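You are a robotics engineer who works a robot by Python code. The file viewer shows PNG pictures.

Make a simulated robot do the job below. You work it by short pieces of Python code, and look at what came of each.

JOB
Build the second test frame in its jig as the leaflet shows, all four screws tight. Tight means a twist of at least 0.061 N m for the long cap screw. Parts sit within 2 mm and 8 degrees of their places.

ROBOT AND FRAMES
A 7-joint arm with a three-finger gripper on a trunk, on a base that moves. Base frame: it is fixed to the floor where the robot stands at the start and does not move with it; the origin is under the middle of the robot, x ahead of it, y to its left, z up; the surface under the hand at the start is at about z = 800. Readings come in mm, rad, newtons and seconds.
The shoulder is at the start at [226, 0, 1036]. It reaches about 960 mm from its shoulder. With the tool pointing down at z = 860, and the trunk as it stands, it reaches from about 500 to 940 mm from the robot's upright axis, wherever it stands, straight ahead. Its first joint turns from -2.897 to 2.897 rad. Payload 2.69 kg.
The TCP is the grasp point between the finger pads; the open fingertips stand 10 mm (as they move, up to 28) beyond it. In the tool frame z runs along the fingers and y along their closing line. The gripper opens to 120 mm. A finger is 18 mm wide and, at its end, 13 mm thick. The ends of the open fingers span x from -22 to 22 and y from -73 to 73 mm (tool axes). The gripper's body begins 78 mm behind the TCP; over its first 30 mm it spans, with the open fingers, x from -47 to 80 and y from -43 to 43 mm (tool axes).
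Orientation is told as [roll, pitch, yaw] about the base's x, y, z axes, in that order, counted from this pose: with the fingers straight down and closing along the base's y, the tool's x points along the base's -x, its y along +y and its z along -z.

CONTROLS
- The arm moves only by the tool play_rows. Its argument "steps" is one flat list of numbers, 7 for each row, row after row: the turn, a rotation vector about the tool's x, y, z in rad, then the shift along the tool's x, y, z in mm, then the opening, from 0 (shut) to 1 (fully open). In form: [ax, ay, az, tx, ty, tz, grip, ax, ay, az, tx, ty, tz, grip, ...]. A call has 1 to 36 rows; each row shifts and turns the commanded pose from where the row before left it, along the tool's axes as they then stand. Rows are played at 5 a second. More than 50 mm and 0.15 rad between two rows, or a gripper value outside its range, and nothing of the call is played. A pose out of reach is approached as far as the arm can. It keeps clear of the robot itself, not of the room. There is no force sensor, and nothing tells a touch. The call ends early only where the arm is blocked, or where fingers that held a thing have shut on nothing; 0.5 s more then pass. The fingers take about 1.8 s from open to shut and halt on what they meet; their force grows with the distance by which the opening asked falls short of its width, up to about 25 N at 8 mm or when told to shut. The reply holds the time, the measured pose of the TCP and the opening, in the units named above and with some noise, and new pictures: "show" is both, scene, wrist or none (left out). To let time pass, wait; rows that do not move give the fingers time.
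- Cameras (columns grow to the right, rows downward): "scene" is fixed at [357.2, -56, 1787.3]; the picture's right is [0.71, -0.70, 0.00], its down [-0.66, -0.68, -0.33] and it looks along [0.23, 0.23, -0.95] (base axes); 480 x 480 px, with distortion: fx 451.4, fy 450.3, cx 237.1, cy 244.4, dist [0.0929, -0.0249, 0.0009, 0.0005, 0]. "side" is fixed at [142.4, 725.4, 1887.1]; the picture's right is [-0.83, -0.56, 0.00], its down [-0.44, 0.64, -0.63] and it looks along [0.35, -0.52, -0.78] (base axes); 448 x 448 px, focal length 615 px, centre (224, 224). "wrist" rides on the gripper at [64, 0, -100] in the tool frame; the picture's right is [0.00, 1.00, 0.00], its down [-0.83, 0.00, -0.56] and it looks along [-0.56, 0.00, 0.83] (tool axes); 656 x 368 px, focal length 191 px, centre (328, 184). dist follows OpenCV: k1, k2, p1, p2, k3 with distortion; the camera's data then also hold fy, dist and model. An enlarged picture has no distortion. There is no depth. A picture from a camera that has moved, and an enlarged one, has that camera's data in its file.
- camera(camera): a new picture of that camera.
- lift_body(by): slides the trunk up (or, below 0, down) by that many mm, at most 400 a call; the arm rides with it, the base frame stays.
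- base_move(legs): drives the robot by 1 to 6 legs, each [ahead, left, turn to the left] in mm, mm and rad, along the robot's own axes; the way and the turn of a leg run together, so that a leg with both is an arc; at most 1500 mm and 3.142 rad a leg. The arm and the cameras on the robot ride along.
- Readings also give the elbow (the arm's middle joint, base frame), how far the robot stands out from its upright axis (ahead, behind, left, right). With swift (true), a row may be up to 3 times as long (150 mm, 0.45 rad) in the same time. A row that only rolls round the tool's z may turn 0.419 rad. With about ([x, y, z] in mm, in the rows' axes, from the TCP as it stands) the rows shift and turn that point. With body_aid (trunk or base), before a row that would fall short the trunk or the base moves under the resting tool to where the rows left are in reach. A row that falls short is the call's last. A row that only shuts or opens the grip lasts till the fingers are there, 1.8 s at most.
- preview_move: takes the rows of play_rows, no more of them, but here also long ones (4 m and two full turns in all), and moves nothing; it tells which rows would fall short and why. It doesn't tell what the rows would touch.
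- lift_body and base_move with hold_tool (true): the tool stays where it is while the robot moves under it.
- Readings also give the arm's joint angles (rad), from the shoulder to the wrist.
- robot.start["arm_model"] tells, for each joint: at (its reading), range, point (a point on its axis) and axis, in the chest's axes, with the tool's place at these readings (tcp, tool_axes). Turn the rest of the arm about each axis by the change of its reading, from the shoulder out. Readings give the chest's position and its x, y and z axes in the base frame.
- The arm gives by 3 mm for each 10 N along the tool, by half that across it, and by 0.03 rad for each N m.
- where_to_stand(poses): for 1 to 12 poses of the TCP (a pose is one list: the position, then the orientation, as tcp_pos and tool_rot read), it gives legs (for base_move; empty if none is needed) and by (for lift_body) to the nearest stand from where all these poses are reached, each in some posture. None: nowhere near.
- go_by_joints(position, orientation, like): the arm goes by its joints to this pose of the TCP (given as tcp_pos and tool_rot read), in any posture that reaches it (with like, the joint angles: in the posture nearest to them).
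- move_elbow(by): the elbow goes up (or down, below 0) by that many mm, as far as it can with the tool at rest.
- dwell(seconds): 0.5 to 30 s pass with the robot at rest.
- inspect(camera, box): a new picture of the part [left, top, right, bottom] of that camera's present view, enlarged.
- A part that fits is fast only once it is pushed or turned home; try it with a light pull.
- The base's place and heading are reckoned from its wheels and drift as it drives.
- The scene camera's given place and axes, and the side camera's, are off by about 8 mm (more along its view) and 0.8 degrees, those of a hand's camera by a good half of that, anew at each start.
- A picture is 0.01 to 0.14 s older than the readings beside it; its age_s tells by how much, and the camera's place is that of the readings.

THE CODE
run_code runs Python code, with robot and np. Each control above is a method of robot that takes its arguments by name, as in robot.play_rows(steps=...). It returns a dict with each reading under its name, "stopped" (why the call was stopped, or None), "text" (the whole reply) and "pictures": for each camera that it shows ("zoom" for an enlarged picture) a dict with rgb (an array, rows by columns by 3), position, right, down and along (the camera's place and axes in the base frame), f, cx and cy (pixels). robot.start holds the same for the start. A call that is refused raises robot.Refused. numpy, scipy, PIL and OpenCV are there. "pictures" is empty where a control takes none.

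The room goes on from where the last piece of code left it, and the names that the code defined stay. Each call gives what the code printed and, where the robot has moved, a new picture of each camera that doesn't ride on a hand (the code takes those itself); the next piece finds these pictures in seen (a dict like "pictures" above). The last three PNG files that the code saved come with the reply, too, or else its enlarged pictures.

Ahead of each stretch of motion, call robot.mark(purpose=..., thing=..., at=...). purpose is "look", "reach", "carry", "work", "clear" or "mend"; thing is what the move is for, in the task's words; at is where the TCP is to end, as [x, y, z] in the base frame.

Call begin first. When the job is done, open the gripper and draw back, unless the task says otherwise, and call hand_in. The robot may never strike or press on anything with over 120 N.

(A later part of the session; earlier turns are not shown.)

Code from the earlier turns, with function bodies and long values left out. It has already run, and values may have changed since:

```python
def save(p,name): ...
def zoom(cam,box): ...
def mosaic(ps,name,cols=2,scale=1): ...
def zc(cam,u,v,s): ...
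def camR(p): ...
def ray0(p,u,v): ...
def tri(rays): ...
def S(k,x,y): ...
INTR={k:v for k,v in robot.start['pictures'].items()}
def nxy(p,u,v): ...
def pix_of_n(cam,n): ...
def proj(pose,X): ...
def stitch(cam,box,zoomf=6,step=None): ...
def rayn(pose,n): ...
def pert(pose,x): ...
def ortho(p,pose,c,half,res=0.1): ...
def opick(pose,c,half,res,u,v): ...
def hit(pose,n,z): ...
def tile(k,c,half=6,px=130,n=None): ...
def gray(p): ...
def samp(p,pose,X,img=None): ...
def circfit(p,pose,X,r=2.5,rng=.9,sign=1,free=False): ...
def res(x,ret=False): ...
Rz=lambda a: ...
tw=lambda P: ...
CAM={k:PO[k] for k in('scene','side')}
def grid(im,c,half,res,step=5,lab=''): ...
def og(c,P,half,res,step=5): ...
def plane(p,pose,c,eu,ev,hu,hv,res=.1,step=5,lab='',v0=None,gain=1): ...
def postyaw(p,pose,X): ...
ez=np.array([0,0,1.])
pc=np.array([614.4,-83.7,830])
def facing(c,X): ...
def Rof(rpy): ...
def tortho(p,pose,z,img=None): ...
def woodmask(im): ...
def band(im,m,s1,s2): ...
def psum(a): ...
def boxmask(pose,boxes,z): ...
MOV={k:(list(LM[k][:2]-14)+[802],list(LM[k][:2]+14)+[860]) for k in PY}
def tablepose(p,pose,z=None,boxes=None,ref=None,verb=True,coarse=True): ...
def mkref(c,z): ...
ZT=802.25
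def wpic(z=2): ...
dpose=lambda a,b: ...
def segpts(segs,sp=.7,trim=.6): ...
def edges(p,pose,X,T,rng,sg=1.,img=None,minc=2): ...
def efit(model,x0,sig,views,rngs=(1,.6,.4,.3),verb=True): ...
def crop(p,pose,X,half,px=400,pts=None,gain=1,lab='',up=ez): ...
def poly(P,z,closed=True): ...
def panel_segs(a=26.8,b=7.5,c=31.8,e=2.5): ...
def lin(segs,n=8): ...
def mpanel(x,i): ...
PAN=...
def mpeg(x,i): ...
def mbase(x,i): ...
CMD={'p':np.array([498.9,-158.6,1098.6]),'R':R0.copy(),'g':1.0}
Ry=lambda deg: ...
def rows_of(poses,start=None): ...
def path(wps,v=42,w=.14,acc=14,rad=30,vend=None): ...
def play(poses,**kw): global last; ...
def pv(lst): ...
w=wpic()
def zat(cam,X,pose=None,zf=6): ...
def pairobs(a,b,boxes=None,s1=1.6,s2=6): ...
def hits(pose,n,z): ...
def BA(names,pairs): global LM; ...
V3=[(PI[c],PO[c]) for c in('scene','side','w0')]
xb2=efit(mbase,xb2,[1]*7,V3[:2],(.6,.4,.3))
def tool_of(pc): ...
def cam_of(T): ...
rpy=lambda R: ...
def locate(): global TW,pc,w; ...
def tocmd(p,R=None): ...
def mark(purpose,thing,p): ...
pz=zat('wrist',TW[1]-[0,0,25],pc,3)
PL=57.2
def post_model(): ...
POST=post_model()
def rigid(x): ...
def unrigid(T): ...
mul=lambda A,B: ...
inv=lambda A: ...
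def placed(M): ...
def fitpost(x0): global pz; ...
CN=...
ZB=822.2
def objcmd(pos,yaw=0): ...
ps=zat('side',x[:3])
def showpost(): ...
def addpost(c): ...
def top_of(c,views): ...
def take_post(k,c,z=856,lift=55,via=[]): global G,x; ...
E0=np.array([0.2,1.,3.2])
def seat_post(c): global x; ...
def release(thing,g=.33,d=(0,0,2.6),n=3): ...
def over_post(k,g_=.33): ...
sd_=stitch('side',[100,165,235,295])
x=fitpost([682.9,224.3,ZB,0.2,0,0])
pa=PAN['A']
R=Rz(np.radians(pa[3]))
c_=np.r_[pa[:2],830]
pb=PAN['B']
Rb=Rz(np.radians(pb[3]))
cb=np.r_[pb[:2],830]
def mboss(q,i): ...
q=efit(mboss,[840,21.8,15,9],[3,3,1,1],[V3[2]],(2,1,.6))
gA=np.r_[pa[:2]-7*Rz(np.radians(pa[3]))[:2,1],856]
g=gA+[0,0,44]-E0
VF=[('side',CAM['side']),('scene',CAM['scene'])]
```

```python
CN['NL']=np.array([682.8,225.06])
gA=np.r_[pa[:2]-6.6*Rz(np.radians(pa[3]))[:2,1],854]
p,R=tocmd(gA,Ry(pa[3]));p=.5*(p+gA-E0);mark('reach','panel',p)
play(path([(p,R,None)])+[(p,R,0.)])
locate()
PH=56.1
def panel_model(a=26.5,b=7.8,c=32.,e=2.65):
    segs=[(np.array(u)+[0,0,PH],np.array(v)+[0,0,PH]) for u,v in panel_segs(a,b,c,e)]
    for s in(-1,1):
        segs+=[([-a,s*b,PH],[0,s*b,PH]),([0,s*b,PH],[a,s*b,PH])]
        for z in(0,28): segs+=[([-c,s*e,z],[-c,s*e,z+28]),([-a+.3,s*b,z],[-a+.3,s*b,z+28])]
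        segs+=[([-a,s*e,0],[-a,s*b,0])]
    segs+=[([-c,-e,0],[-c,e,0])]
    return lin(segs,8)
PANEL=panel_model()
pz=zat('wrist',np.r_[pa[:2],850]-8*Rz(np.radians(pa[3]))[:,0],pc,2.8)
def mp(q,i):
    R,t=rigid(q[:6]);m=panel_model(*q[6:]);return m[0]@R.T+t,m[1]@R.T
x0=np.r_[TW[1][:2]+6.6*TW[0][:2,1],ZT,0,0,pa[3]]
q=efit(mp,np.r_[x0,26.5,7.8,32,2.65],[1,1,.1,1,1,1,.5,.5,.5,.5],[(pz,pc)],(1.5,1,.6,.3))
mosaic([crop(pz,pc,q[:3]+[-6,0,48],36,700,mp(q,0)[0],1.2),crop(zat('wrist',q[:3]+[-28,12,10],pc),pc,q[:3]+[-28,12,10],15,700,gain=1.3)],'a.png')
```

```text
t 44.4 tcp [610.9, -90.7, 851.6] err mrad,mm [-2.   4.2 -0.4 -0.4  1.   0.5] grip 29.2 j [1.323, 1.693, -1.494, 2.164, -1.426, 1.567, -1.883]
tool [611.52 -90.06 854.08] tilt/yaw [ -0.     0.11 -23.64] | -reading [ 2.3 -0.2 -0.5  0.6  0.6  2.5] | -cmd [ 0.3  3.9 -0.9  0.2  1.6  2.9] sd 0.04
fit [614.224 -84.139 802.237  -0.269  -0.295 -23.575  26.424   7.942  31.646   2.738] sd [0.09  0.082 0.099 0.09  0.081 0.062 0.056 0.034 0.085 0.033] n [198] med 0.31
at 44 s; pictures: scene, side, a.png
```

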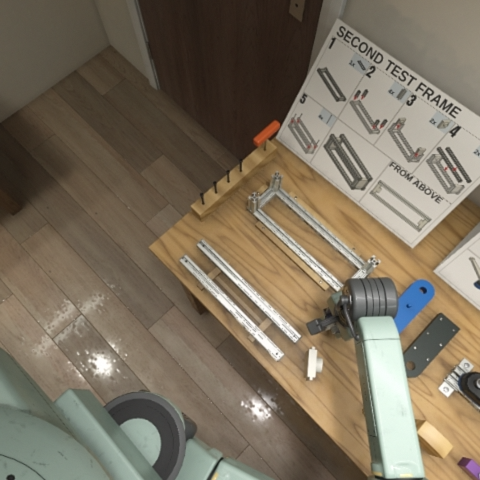

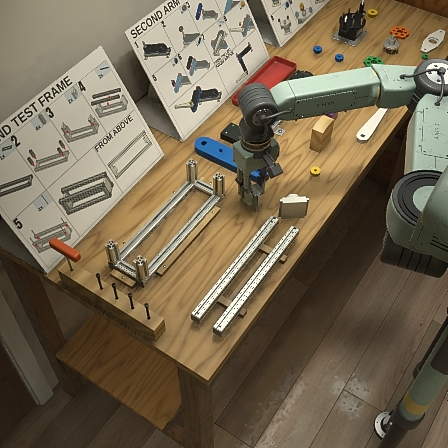

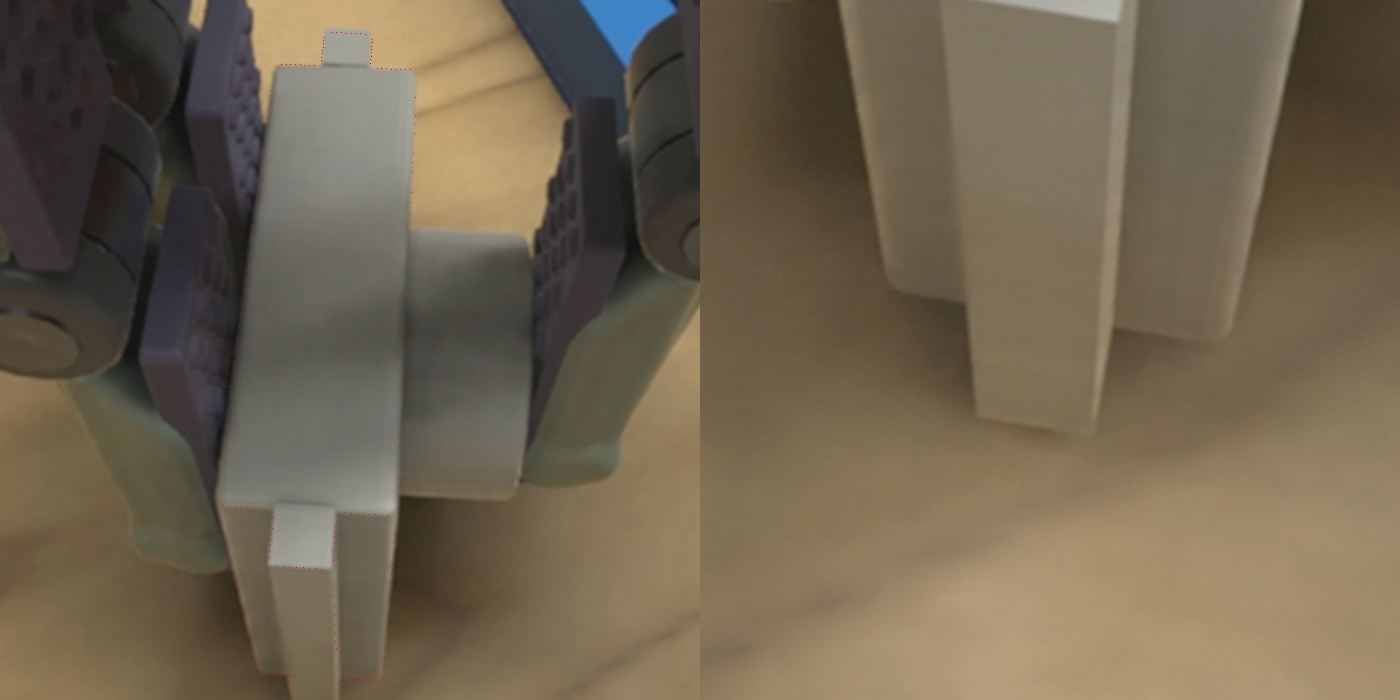

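```python
PANEL=panel_model(26.45,7.92,31.85,2.72)
def zbox(cam,pose,P,zf,pad=6):
    uv=np.array([pix_of_n(cam,n) for n in proj(pose,np.array(P))]);H,W=INTR[cam]['rgb'].shape[:2];lo,hi=uv.min(0)-pad,uv.max(0)+pad
    c=(lo+hi)/2;h=np.maximum((hi-lo)/2,[W/zf/2,H/zf/2]);c=np.clip(c,h,[W,H]-h)
    return stitch(cam,list(np.r_[c-h,c+h-1e-6]),zf)
def fitpanel(x0):
    global pz
    pz=zbox('wrist',pc,placed(PANEL)(x0,0)[0],4,16)
    return efit(placed(PANEL),x0,[1,1,.3,1,1,1],[(pz,pc)],(1.2,.8,.5,.3))
x=fitpanel(q[:6]);G=mul(inv(TW),rigid(x));print(G[1])
tgt=np.array([719.96,224.87]);tyaw=1.4
T=mul((Rz(np.radians(tyaw)),np.r_[tgt,884.5]),inv(G));p=T[1]-E0-[0,.6,.3];R=T[0]
mark('carry','panel',p-[0,0,62])
play(path([(CMD['p']+[0,0,92],None,0),(p+[0,0,22],R,0),(p,R,0)],vend=8,rad=35));MOV.pop('panA')
def slotpos(c,views):
    out=[]
    for p_,po in views:
        Q,r_,e=circfit(p_,po,np.r_[CN[c],ZB+PL],rng=1.3)
        out.append((Q[:2].round(2),round(e,2)))
    return out
def chkpanel(cs):
    global x,G,ps
    locate();x=fitpanel(unrigid(mul(TW,G)));G=mul(inv(TW),rigid(x));R,t=rigid(x)
    print('G',G[1],'tongue feet',t+28*R[:,0],t-28*R[:,0])
    ps=zat('side',t);print([(c,slotpos(c,[(pz,pc),(ps,CAM['side'])])) for c in cs])
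    P=placed(PANEL)(x,0)[0];s_=-1 if R[0,0]>0 else 1
    mosaic([crop(pz,pc,t+[-10,0,45],38,450,P,1.2),crop(pz,pc,np.r_[CN[cs[0]]+[6,0],ZB+PL],18,450,P,1.2),crop(ps,CAM['side'],np.r_[t[:2],ZB+PL],55,450,None,1.2)],'a.png',3)
chkpanel(['NL','FL'])
```

```text
fit [614.452 -84.022 802.063  -0.1    -0.389 -23.587] sd [0.079 0.076 0.106 0.085 0.077 0.064] n [195] med 0.3
[-0.354  6.753 52.009]
t 47.7 tcp [719.1, 217.5, 931.9] err mrad,mm [-1.1  2.4 -2.6 -0.9  0.9 -1.1] grip 29.2 j [0.398, 1.829, -1.492, 1.574, -1.302, 1.653, -1.963]
tool [719.59 218.47 935.13] tilt/yaw [-0.21  0.61  1.12] | -reading [-0.4 -0.2 -1.6  0.5  1.   3.2] | -cmd [-1.5  2.2 -4.1 -0.4  1.9  2.1] sd 0.07
fit [719.329 225.15  883.014   0.004   0.108   1.243] sd [0.074 0.084 0.101 0.09  0.071 0.059] n [193] med 0.24
G [-0.43   6.857 52.088] tongue feet [747.322 225.758 882.961] [691.335 224.543 883.066]
[('NL', [(array([682.75, 224.26]), np.float64(0.01)), (array([682.76, 224.09]), np.float64(0.04))]), ('FL', [(array([755.51, 225.62]), np.float64(0.18)), (array([756.69, 225.47]), np.float64(0.2))])]
at 48 s; pictures: scene, side, a.png
```

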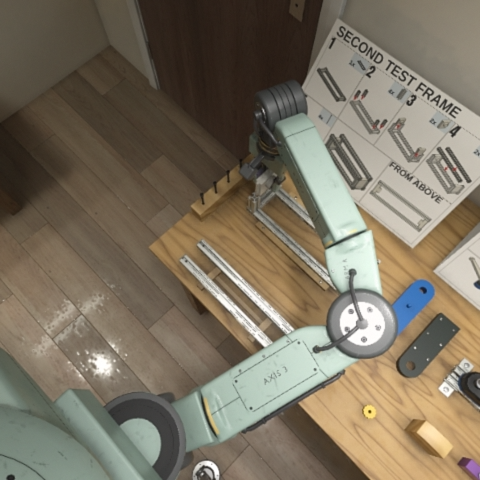

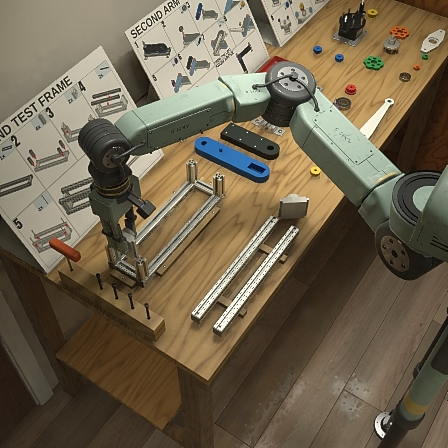

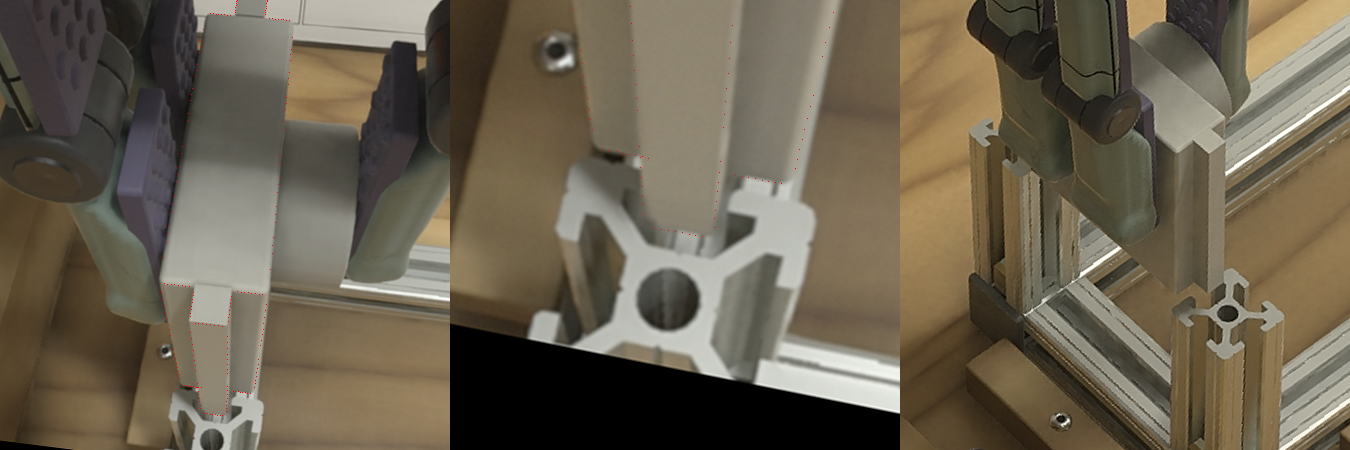

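```python
def step(d,dyaw=0,n=1,g=None):
    d=np.array(d,float);return play([(CMD['p']+d*(i+1)/n,Rz(np.radians(dyaw*(i+1)/n))@CMD['R'],CMD['g'] if g is None else g) for i in range(n)])
step([.6,-.2,-2.2]);chkpanel(['NL'])
```

```text
t 48.2 tcp [721.2, 215.9, 930.3] err mrad,mm [-3.1  2.3 -2.5  0.6 -0.5 -0.5] grip 29.2 j [0.4, 1.826, -1.496, 1.574, -1.306, 1.651, -1.967]
tool [720.47 217.72 932.64] tilt/yaw [-0.23  0.62  1.11] | -reading [ 1.2 -0.  -1.7 -0.7  1.8  2.3] | -cmd [-1.9  2.3 -4.2 -0.1  1.3  1.8] sd 0.07
fit [720.186 224.353 880.661  -0.033   0.095   1.219] sd [0.07  0.085 0.116 0.091 0.07  0.059] n [206] med 0.25
G [-0.412  6.834 51.952] tongue feet [748.179 224.948 880.614] [692.192 223.757 880.707]
[('NL', [(array([682.73, 224.27]), np.float64(0.01)), (array([682.78, 224.06]), np.float64(0.04))])]
at 48 s; pictures: scene, side, a.png
```

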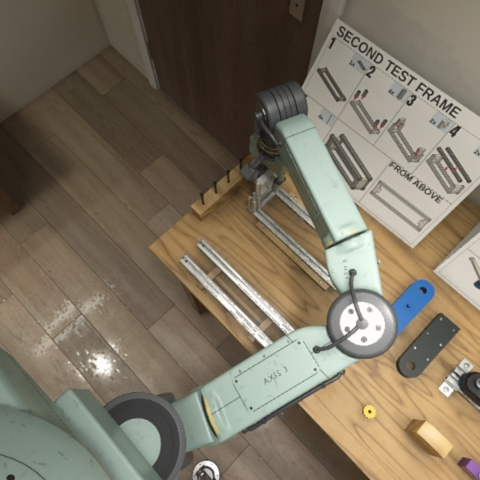

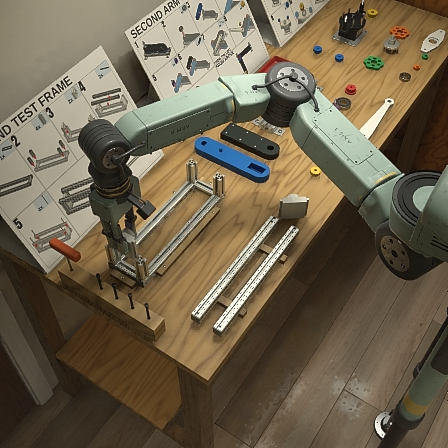

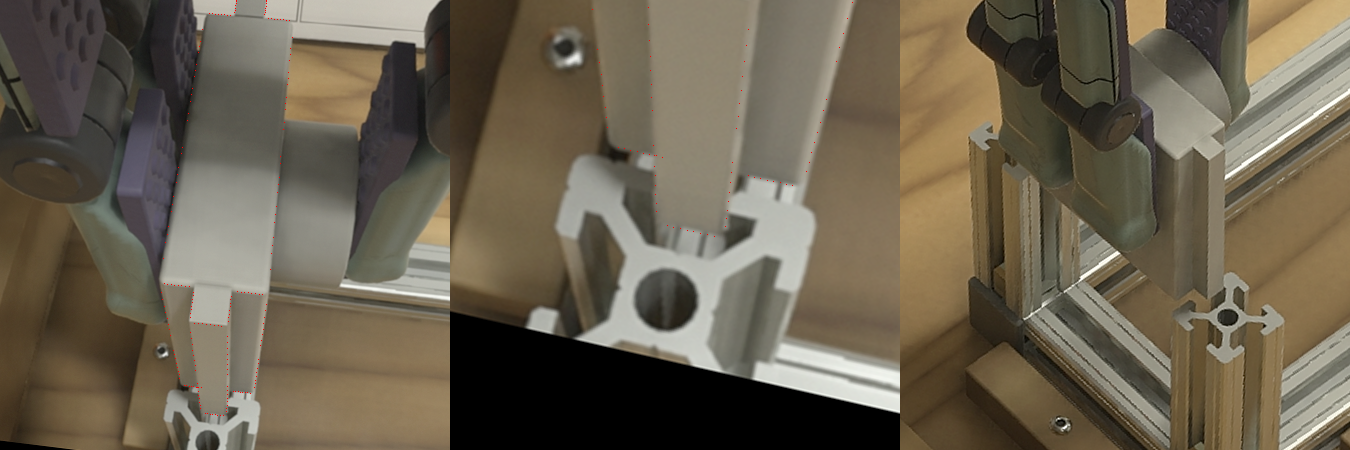

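```python
tgt=np.array([719.94,224.95])
step([-.2,.6,-.4],dyaw=.15);chkpanel(['NL'])
e=tgt-x[:2];print('e',e)
if abs(e[1])<.3 and abs(e[0])<.45:
    mark('work','panel',CMD['p']-[0,0,58]);step([e[0]*.5,e[1]*.5,-3.5],n=2);chkpanel(['NL'])
```

```text
t 48.8 tcp [720.7, 217.8, 930.0] err mrad,mm [-2.1  1.3  0.8  0.3  0.8 -0.4] grip 29.2 j [0.4, 1.826, -1.494, 1.576, -1.307, 1.651, -1.972]
tool [719.78 218.41 932.61] tilt/yaw [-0.24  0.6   1.58] | -reading [ 0.1  0.5  0.5 -0.9  0.6  2.6] | -cmd [-2.   1.9  1.3 -0.6  1.4  2.2] sd 0.07
fit [719.444 225.    881.03   -0.047  -0.041   1.67 ] sd [0.068 0.083 0.095 0.089 0.071 0.062] n [201] med 0.29
G [-0.386  6.793 51.557] tongue feet [747.433 225.816 881.049] [691.456 224.183 881.01 ]
[('NL', [(array([682.73, 224.26]), np.float64(0.01)), (array([682.78, 224.1 ]), np.float64(0.02))])]
e [ 0.496 -0.05 ]
at 49 s; pictures: scene, side, a.png
```

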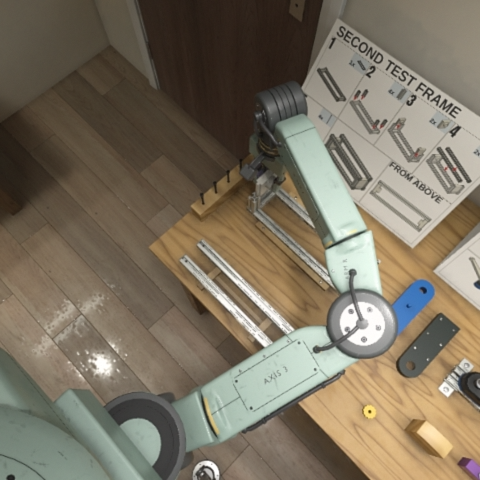

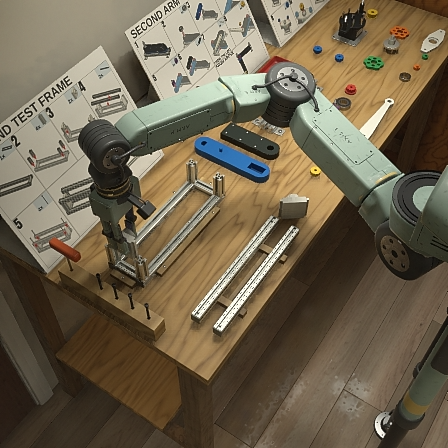

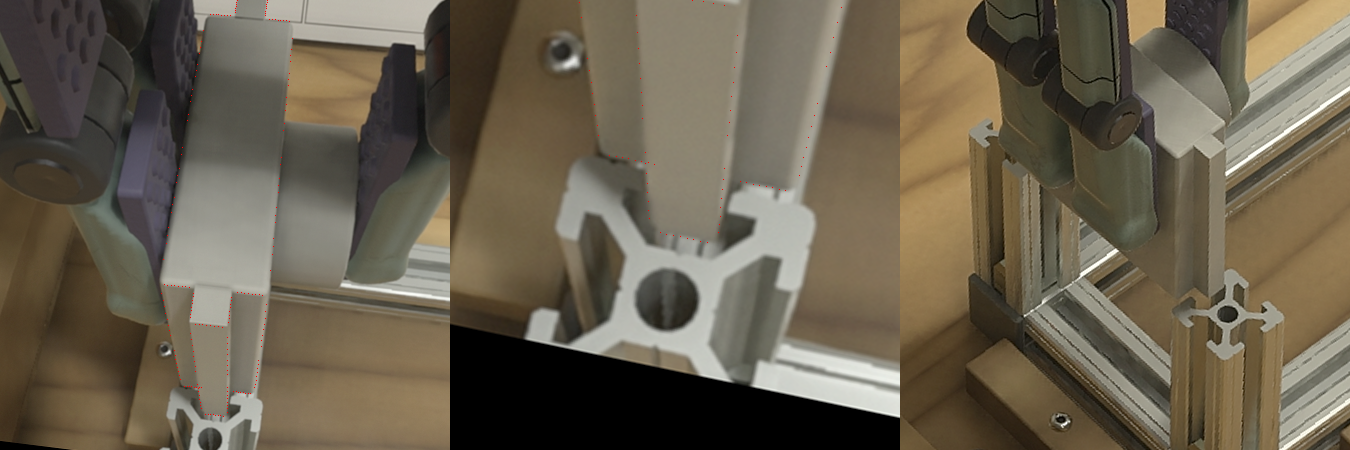

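```python
mark('work','panel',CMD['p']-[0,0,58]);step([.1,0,-4],n=2);chkpanel(['NL'])
```

```text
t 49.4 tcp [719.8, 216.9, 927.9] err mrad,mm [-0.1  1.4  0.8 -0.7 -0.1  1.5] grip 29.2 j [0.4, 1.824, -1.497, 1.578, -1.309, 1.649, -1.972]
tool [719.82 218.43 930.92] tilt/yaw [-0.2   0.65  1.6 ] | -reading [-1.2  1.4  1.   0.   1.5  3. ] | -cmd [-1.3  2.8  1.8 -0.7  1.4  4.5] sd 0.07
fit [719.456 225.101 878.839  -0.006   0.144   1.721] sd [0.066 0.084 0.1   0.09  0.067 0.06 ] n [188] med 0.2
G [-0.421  6.843 52.06 ] tongue feet [747.444 225.942 878.769] [691.469 224.26  878.909]
[('NL', [(array([682.76, 224.27]), np.float64(0.01)), (array([682.81, 224.13]), np.float64(0.04))])]
at 49 s; pictures: scene, side, a.png
```

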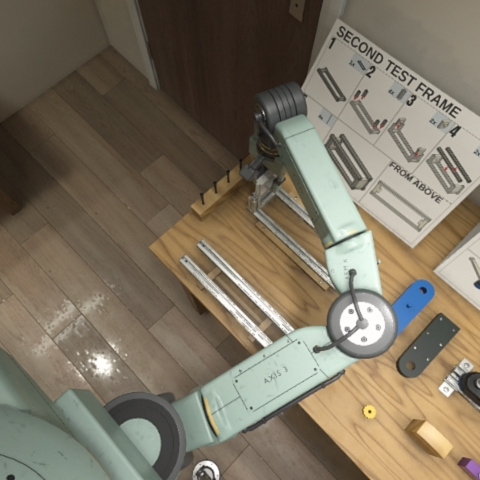

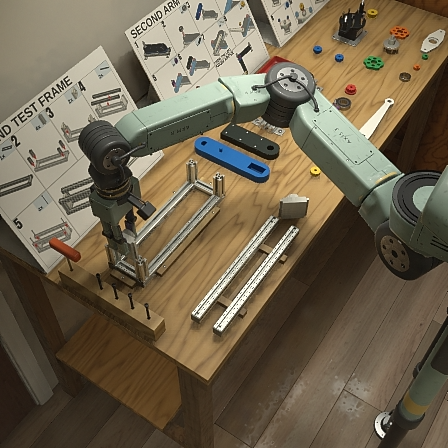

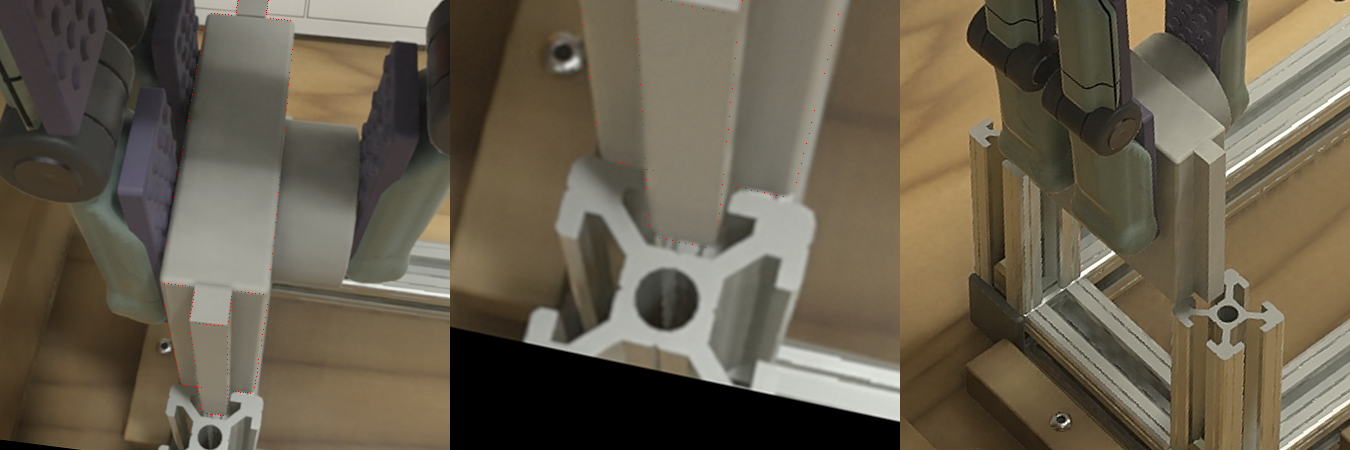

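```python
step([.5,-.1,1.4],dyaw=-.1);chkpanel(['NL'])
```

```text
t 49.9 tcp [720.9, 218.4, 929.1] err mrad,mm [-0.1  3.4  2.6 -0.1  1.5  1.3] grip 29.2 j [0.396, 1.824, -1.497, 1.573, -1.307, 1.649, -1.974]
tool [720.43 219.17 930.9 ] tilt/yaw [-0.23  0.72  1.61] | -reading [-1.6  0.6  1.1 -0.5  0.8  1.8] | -cmd [-1.8  4.   3.6 -0.6  2.2  3.1] sd 0.07
fit [720.059 225.861 878.722   0.007   0.213   1.716] sd [0.069 0.067 0.097 0.074 0.069 0.058] n [194] med 0.19
G [-0.477  6.888 52.155] tongue feet [748.047 226.7   878.618] [692.072 225.023 878.826]
[('NL', [(array([683.33, 224.96]), np.float64(0.02)), (array([683.21, 224.42]), np.float64(0.03))])]
at 50 s; pictures: scene, side, a.png
```

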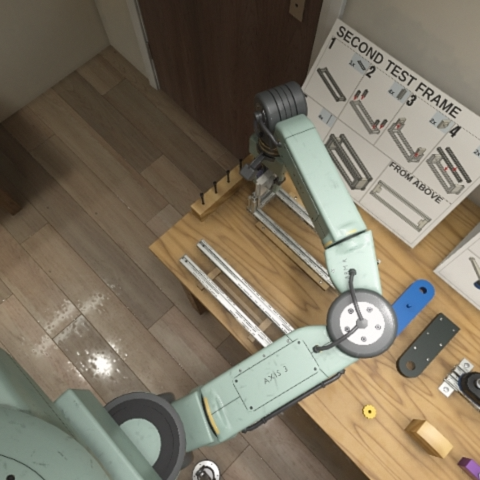

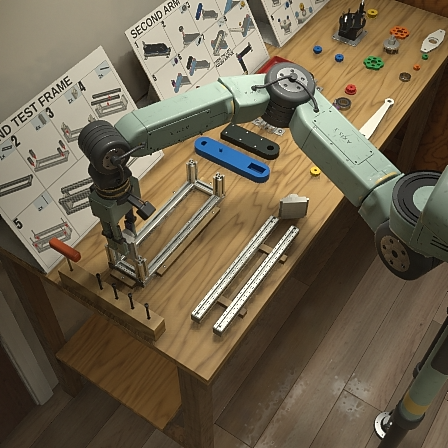

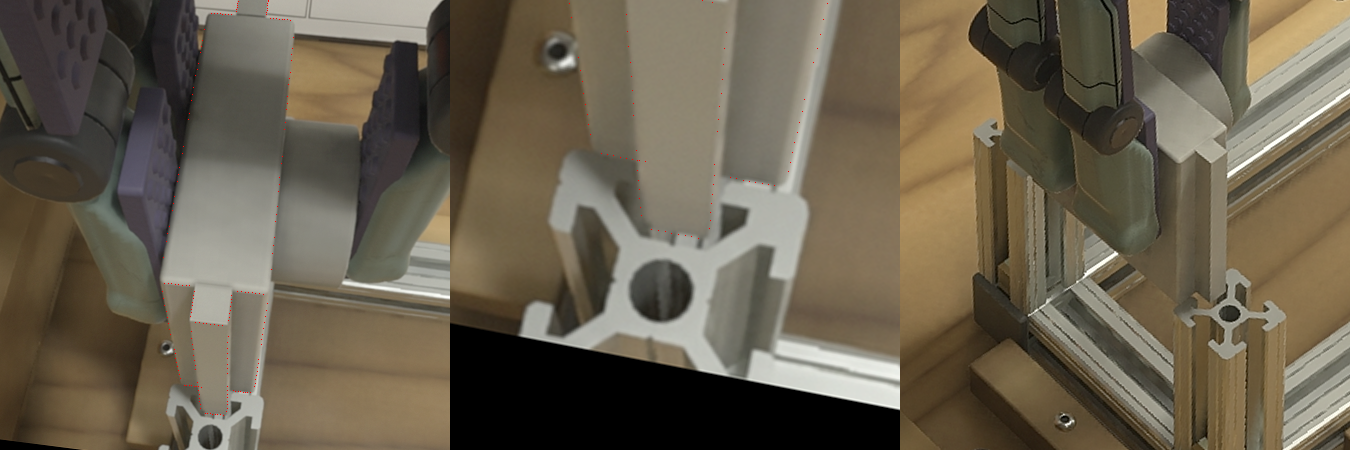

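```python
mark('mend','panel',CMD['p']+[0,0,2]);step([0,0,2.4]);chkpanel(['NL'])
def top_model(sel=lambda P:np.ones(len(P),bool)):
    q=[(10,3.6),(10,9)],[(8.2,3.2),(8.2,5.4)],[(6.4,5.35),(4,2.95)],[(3.9,2.6),(3.9,0.4)],[(9.6,3.1),(8.2,3.1)]
    segs=[]
    for a,b in q:
        for sx in(-1,1):
            for sy in(-1,1):
                segs+=[([sx*a[0],sy*a[1],0],[sx*b[0],sy*b[1],0]),([sx*a[1],sy*a[0],0],[sx*b[1],sy*b[0],0])]
    P,T=lin(segs,4);m=sel(P);return P[m],T[m]
psc=zat('scene',[740,225,880])
M=top_model(lambda P:P[:,1]>3)
xf=efit(placed(M),[757.15,225.5,ZB+PL,0,0,0],[1,1,.001,.001,.001,.3],[(ps,CAM['side'])])
xn=efit(placed(top_model(lambda P:P[:,0]>-5)),[683,224.5,ZB+PL,0,0,0],[1,1,.001,.001,.001,1],[(pz,pc)])
mosaic([crop(ps,CAM['side'],xf[:3],16,450,placed(M)(xf,0)[0]),crop(psc,CAM['scene'],[730,225,880],45,450),crop(pz,pc,xn[:3]+[4,0,0],16,450,placed(top_model())(xn,0)[0])],'b.png',3)
```

```text
t 50.4 tcp [721.9, 216.8, 929.4] err mrad,mm [-0.1  1.4  2.6  0.9 -0.1 -0.8] grip 29.2 j [0.398, 1.826, -1.496, 1.571, -1.307, 1.651, -1.976]
tool [721.18 218.44 932.87] tilt/yaw [-0.2   0.66  1.6 ] | -reading [-1.2  1.5  1.  -0.7  1.6  3.5] | -cmd [-1.3  2.9  3.5  0.2  1.5  2.6] sd 0.07
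fit [720.863 225.141 880.722   0.021   0.139   1.712] sd [0.071 0.077 0.101 0.084 0.07  0.057] n [186] med 0.2
G [-0.477  6.875 52.125] tongue feet [748.851 225.977 880.654] [692.876 224.304 880.789]
[('NL', [(array([682.7 , 224.24]), np.float64(0.01)), (array([682.65, 224.04]), np.float64(0.03))])]
fit [757.096 225.444 879.4    -0.      0.      0.082] sd [0.07  0.069 0.001 0.001 0.001 0.278] n [33] med 0.24
fit [682.718 224.264 879.4     0.      0.     -0.09 ] sd [0.039 0.051 0.001 0.001 0.001 0.3  ] n [95] med 0.46
at 50 s; pictures: scene, side, a.png, b.png
```

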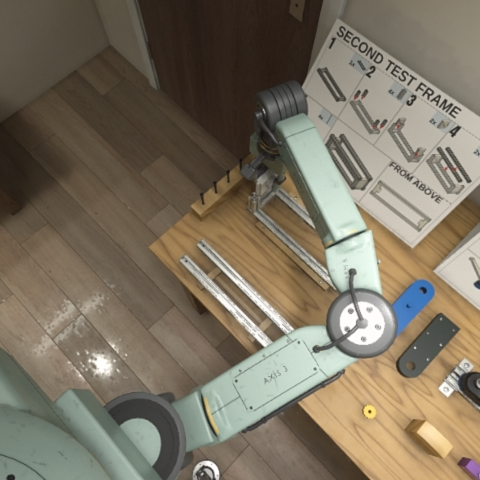

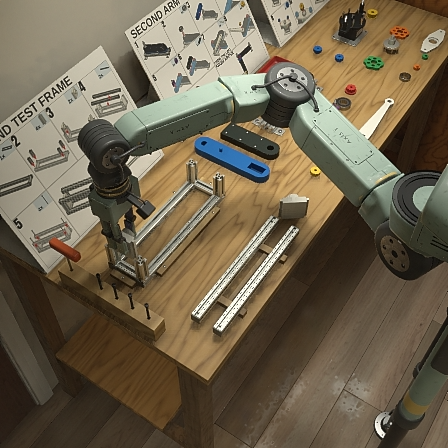

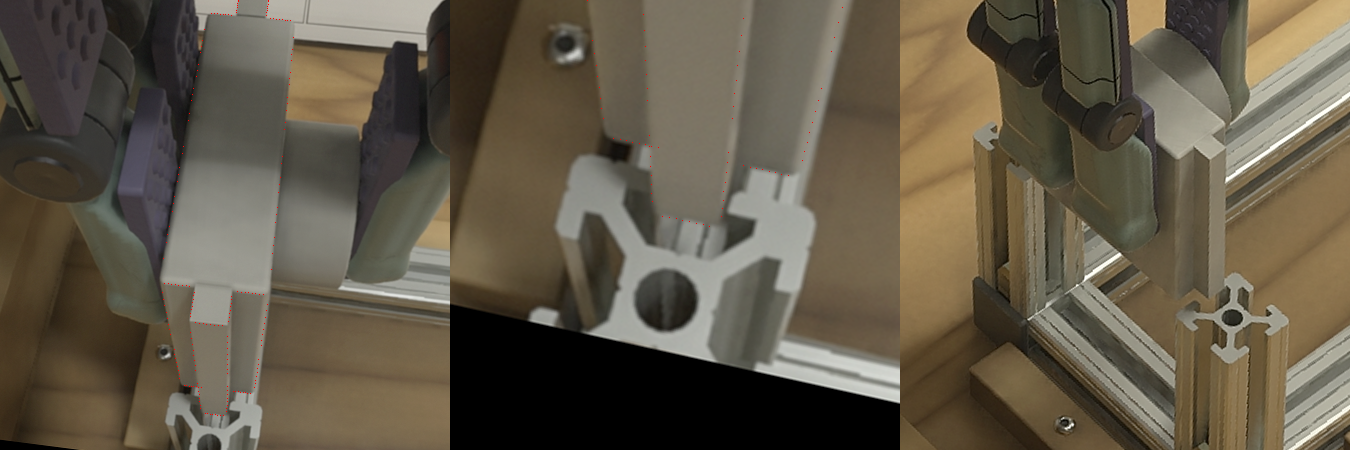

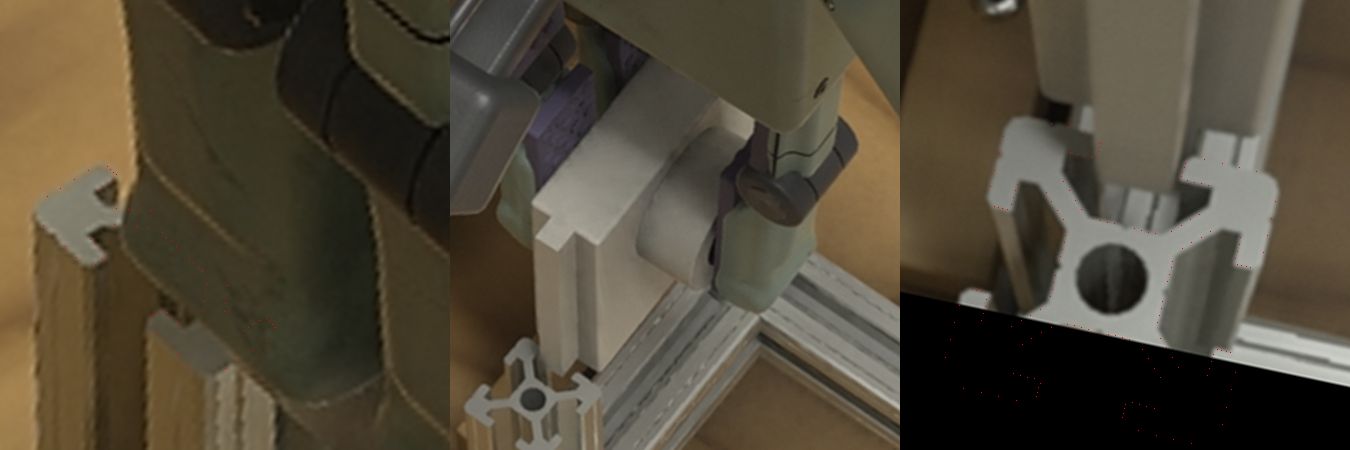

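```python
tgt=np.array([719.95,224.9])
step([-.6,-.15,-.6],dyaw=-.25);chkpanel(['NL']);print(tgt-x[:2])
```

```text
t 51.1 tcp [720.3, 216.8, 930.3] err mrad,mm [-0.1  1.4 -2.1 -0.1  0.   0.7] grip 29.2 j [0.398, 1.826, -1.496, 1.574, -1.306, 1.651, -1.965]
tool [720.24 218.33 932.68] tilt/yaw [-0.19  0.59  1.1 ] | -reading [-1.2  0.4  1.1 -0.1  1.5  2.4] | -cmd [-1.3  1.8 -1.  -0.2  1.6  3.1] sd 0.07
fit [720.005 225.007 880.652   0.011   0.073   1.205] sd [0.075 0.081 0.116 0.087 0.072 0.06 ] n [192] med 0.26
G [-0.431  6.849 52.001] tongue feet [747.998 225.596 880.616] [692.011 224.418 880.688]
[('NL', [(array([682.62, 224.22]), np.float64(0.01)), (array([682.66, 224.08]), np.float64(0.03))])]
[-0.055 -0.107]
at 51 s; pictures: scene, side, a.png
```

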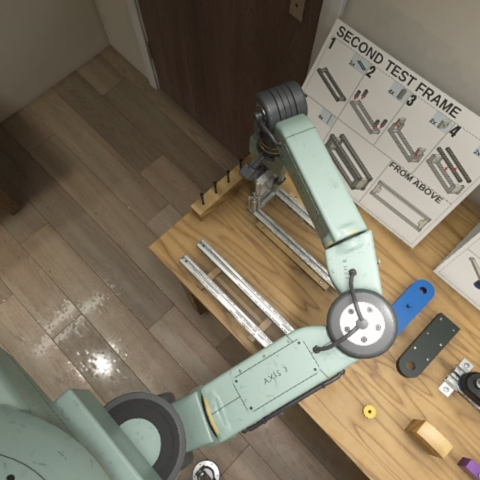

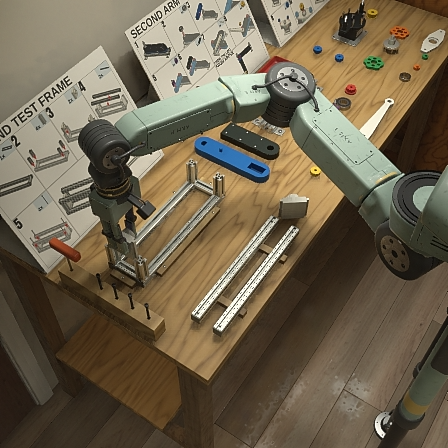

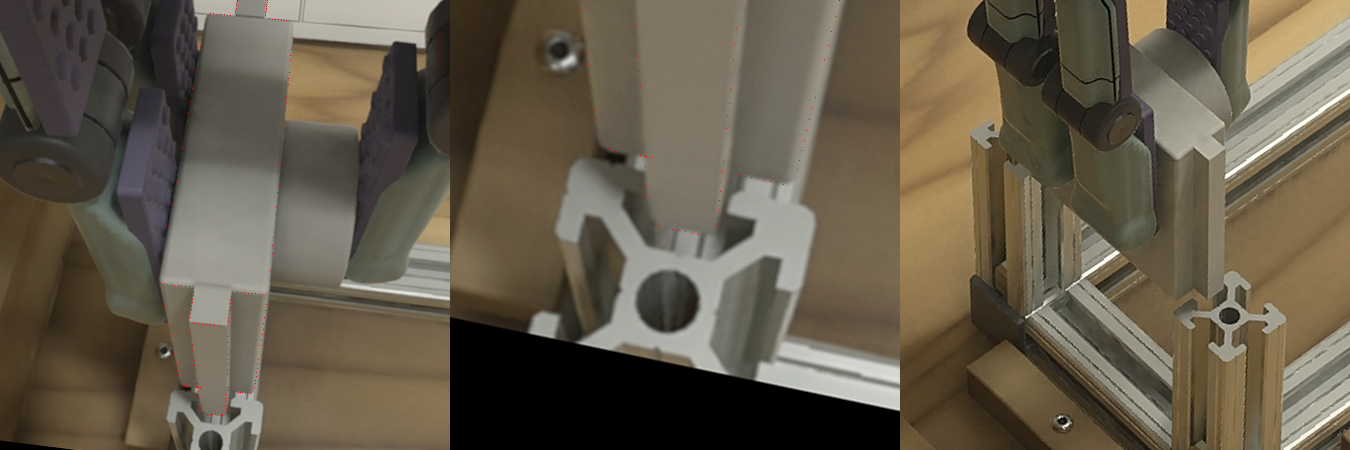

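```python
mark('work','panel',CMD['p']-[0,0,58]);step([0,0,-3.6],n=3);chkpanel(['NL'])
```

```text
t 51.9 tcp [720.2, 217.6, 926.0] err mrad,mm [-2.1  1.4 -2.1 -0.2  0.8 -0. ] grip 29.2 j [0.4, 1.822, -1.499, 1.578, -1.311, 1.646, -1.963]
tool [720.44 218.27 929.32] tilt/yaw [-0.22  0.62  1.11] | -reading [0.3 1.  1.2 0.2 0.7 3.3] | -cmd [-1.7  2.3 -0.8  0.   1.5  3.3] sd 0.07
fit [720.222 224.949 877.167  -0.009   0.094   1.226] sd [0.061 0.081 0.107 0.087 0.065 0.06 ] n [191] med 0.24
G [-0.478  6.867 52.122] tongue feet [748.216 225.548 877.12 ] [692.229 224.35  877.213]
[('NL', [(array([682.63, 224.2 ]), np.float64(0.02)), (array([682.65, 224.07]), np.float64(0.04))])]
at 52 s; pictures: scene, side, a.png
```

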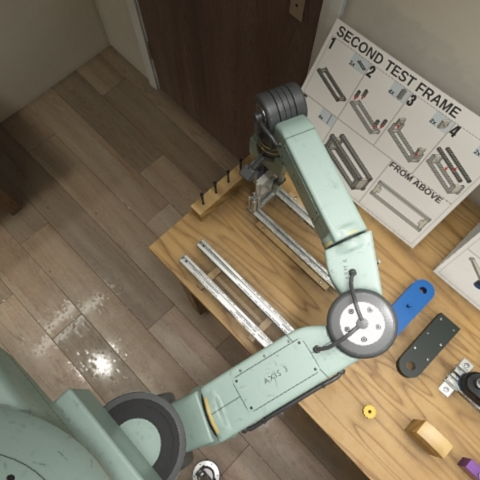

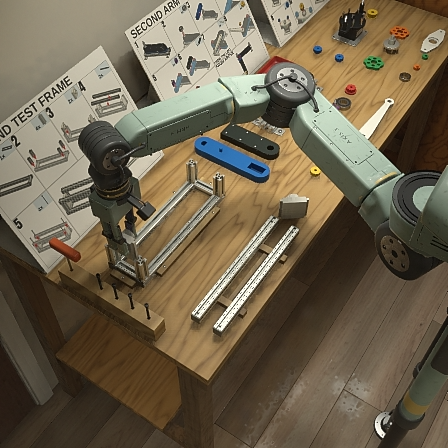

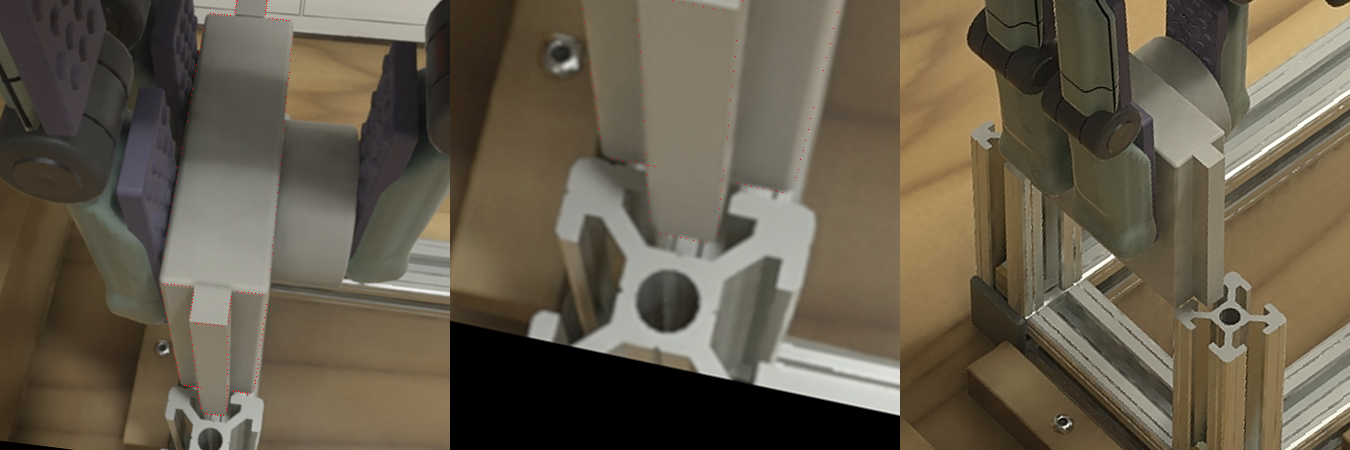

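```python
step([-.25,.05,-25],dyaw=-.2,n=5)
locate();ez_=TW[1][2]-CMD['p'][2]
if ez_<5:
    step([0,0.05,-32],dyaw=-.8,n=7)
chkpanel(['NL','FL'])
```

```text
t 53.4 tcp [719.4, 218.1, 901.3] err mrad,mm [-2.1  1.4  1.4 -0.8  1.3  0.3] grip 29.2 j [0.4, 1.791, -1.531, 1.599, -1.34, 1.613, -1.953]
tool [720.01 218.99 904.  ] tilt/yaw [-0.25  0.57  1.07] | -reading [-0.2 -0.1  0.7  0.6  0.9  2.7] | -cmd [-2.3  1.3  2.1 -0.1  2.2  3. ] sd 0.07
t 55.4 tcp [720.0, 218.1, 871.1] err mrad,mm [ 4.  -7.6 -1.6 -0.2  1.2  2.1] grip 29.2 j [0.412, 1.752, -1.567, 1.632, -1.386, 1.562, -1.923]
tool [719.59 218.32 873.89] tilt/yaw [0.13 0.09 0.07] | -reading [ 0.3  0.6  0.2 -0.4  0.2  2.8] | -cmd [ 4.3 -7.  -1.4 -0.6  1.4  4.9] sd 0.06
fit [720.21  225.417 821.631   0.421  -0.522   0.178] sd [0.088 0.112 0.104 0.118 0.08  0.071] n [132] med 0.24
G [-0.708  6.976 52.276] tongue feet [748.209 225.502 821.887] [692.211 225.332 821.375]
[('NL', [(array([682.39, 224.84]), np.float64(0.01)), (array([682.45, 224.65]), np.float64(0.03))]), ('FL', [(array([756.94, 225.53]), np.float64(0.01)), (array([756.29, 223.92]), np.float64(0.34))])]
at 55 s; pictures: scene, side, a.png
```

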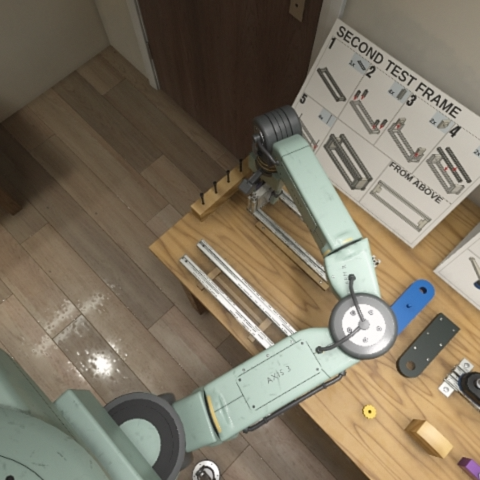

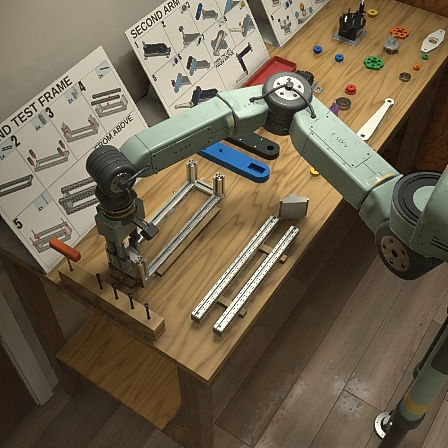

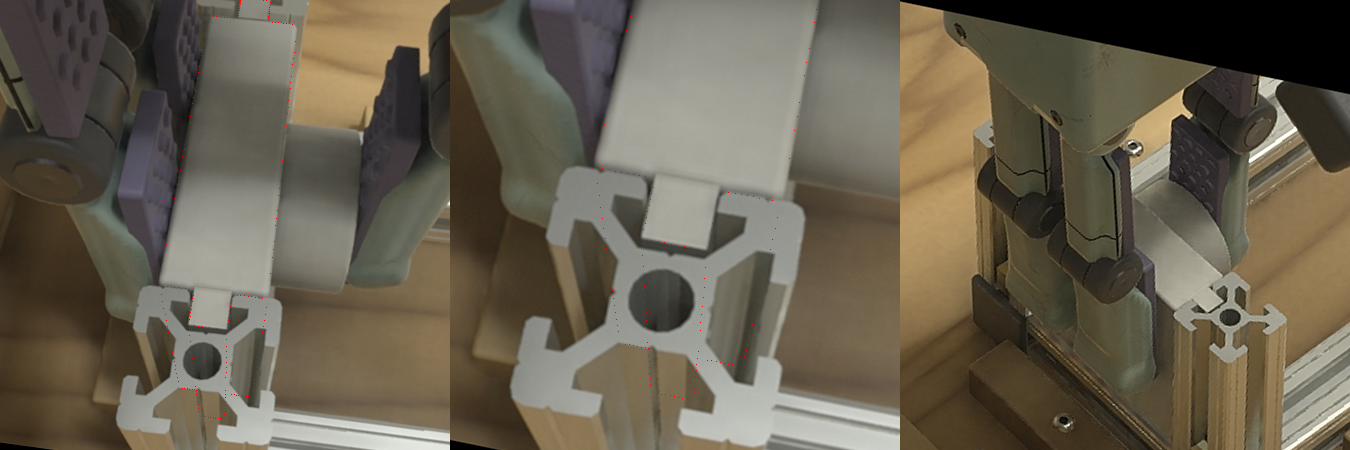

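```python
release('panel',g=.42,d=(0,0,1.8));MOV['panL']=([690,200,822],[750,236,879])
yB=pb[3]-180;gB=np.r_[pb[:2]-6.75*Rz(np.radians(pb[3]))[:2,1],854]
E0=np.array([0.1,1.4,3.0])
g=gB+[0,0,44]-E0;mark('reach','panel',gB-E0)
play(path([(CMD['p']+[0,0,58],None,.42),(g+[0,0,32],Ry(yB),.42),(g,None,.42)],rad=18,vend=10));locate()
mosaic(top_of('FL',VF)+top_of('NL',VF)+top_of('FR',VF)+top_of('NR',VF),'a.png',4,.7)
```

```text
t 56.7 tcp [719.6, 218.6, 870.8] err mrad,mm [-4.1 -0.6 -1.6 -0.6  1.7 -0. ] grip 50.3 j [0.405, 1.754, -1.569, 1.625, -1.381, 1.569, -1.923]
t 61.6 tcp [518.9, -113.6, 893.7] err mrad,mm [ 3.9  3.1  0.7 -0.4 -0.5 -1.3] grip 50.3 j [1.63, 1.868, -1.372, 2.393, -1.22, 1.482, 0.115]
tool [ 520.82 -111.69  897.12] tilt/yaw [   0.33   -0.01 -142.07] | -reading [ 1.7 -3.3  0.4  1.9  1.9  3.4] | -cmd [ 5.7 -0.3  1.1  1.5  1.4  2.1] sd 0.14
FL side [-0.13  0.44] 2.56 0.02 yaw 1.69
FL scene [-0.13  0.62] 2.56 0.02 yaw -13.31
NL side [-0.32 -0.38] 2.55 0.03 yaw -10.39
NL scene [-0.32 -0.27] 2.55 0.02 yaw -42.18
FR side [ 0.24 -0.45] 2.55 0.03 yaw 0.08
FR scene [ 0.26 -0.43] 2.53 0.01 yaw 0.28
NR side [-0.37  0.22] 2.53 0.03 yaw 0.05
NR scene [-0.34  0.33] 2.53 0.01 yaw 0.71
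at 62 s; pictures: scene, side, a.png
```

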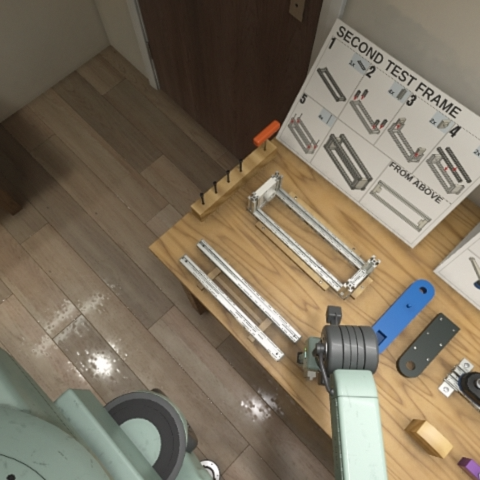

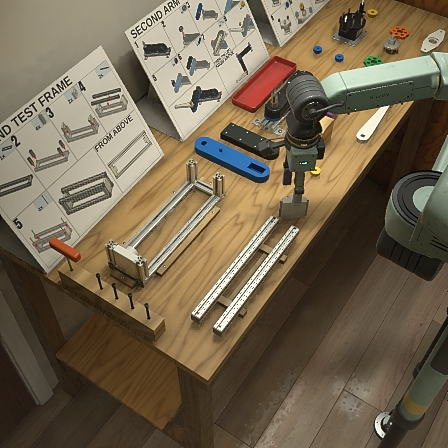

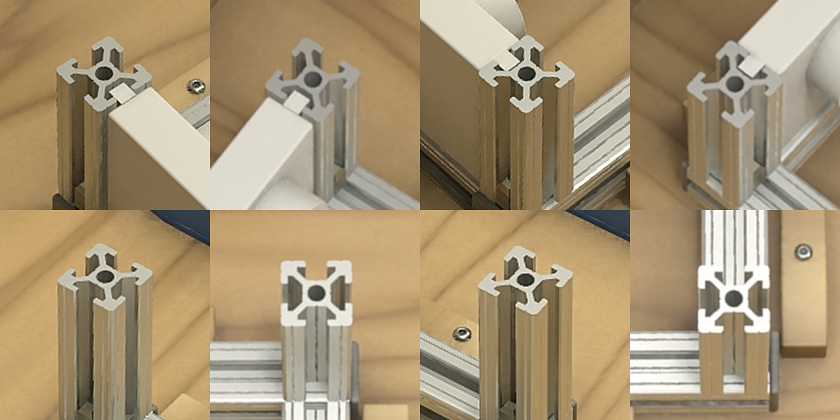

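```python
p,R=tocmd(gB,Ry(yB));mark('reach','panel',p)
play(path([(p,R,None)])+[(p,R,0.)]);assert 27<last['grip_width']<31
locate();x=fitpanel(np.r_[TW[1][:2]-6.7*TW[0][:2,1],ZT,0,0,yB]);G=mul(inv(TW),rigid(x));print(G[1]);MOV.pop('panB')
tgt=np.array([719.95,-55.0]);tyaw=-.7
T=mul((Rz(np.radians(tyaw)),np.r_[tgt,884]),inv(G));p=T[1]-[.4,1.1,3];R=T[0];print(rpy(R))
assert np.abs(rpy(R)).max()<2.5
mark('carry','panel',p-[0,0,62])
play(path([(CMD['p']+[0,0,60],None,0),(np.r_[(CMD['p']*.6+p*.4)[:2],p[2]+22],Ry(yB*.6),0),(p+[0,0,22],R,0),(p,R,0)],vend=6,rad=30))
chkpanel(['NR']);print(tgt-x[:2])
```

```text
t 63.7 tcp [517.5, -114.0, 851.3] err mrad,mm [-2.3 -1.4  3.8 -0.4 -0.8 -0.6] grip 29.2 j [1.609, 1.836, -1.497, 2.429, -1.346, 1.422, 0.152]
tool [ 519.67 -111.27  854.18] tilt/yaw [  -0.47    0.09 -142.05] | -reading [-0.3  2.8 -1.3  2.2  2.7  2.9] | -cmd [-2.6  1.4  2.5  1.8  1.9  2.3] sd 0.1
fit [ 515.441 -106.731  802.132   -0.319    0.447 -141.966] sd [0.072 0.07  0.098 0.077 0.074 0.062] n [198] med 0.3
[-0.211 -6.464 52.013]
[ 0.342  0.178 -0.785]
t 68.8 tcp [719.6, -49.5, 931.3] err mrad,mm [ 2.  -5.2 -5.3  0.   0.4 -1.8] grip 29.2 j [1.007, 1.772, -1.4, 1.763, -1.337, 1.689, -2.337]
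tool [719.21 -48.1  934.62] tilt/yaw [ 0.44 -0.19 -1.  ] | -reading [-0.2 -1.1  1.4 -0.4  1.4  3.3] | -cmd [ 1.8 -6.3 -3.9 -0.4  1.8  1.6] sd 0.06
fit [719.595 -54.156 882.385   0.106  -0.396  -0.848] sd [0.063 0.085 0.096 0.092 0.066 0.059] n [196] med 0.24
G [-0.334 -6.458 52.186] tongue feet [747.592 -54.571 882.578] [691.599 -53.741 882.192]
[('NR', [(array([682.47, -54.71]), np.float64(0.02)), (array([682.41, -54.76]), np.float64(0.04))])]
[ 0.355 -0.844]
at 69 s; pictures: scene, side, a.png
```

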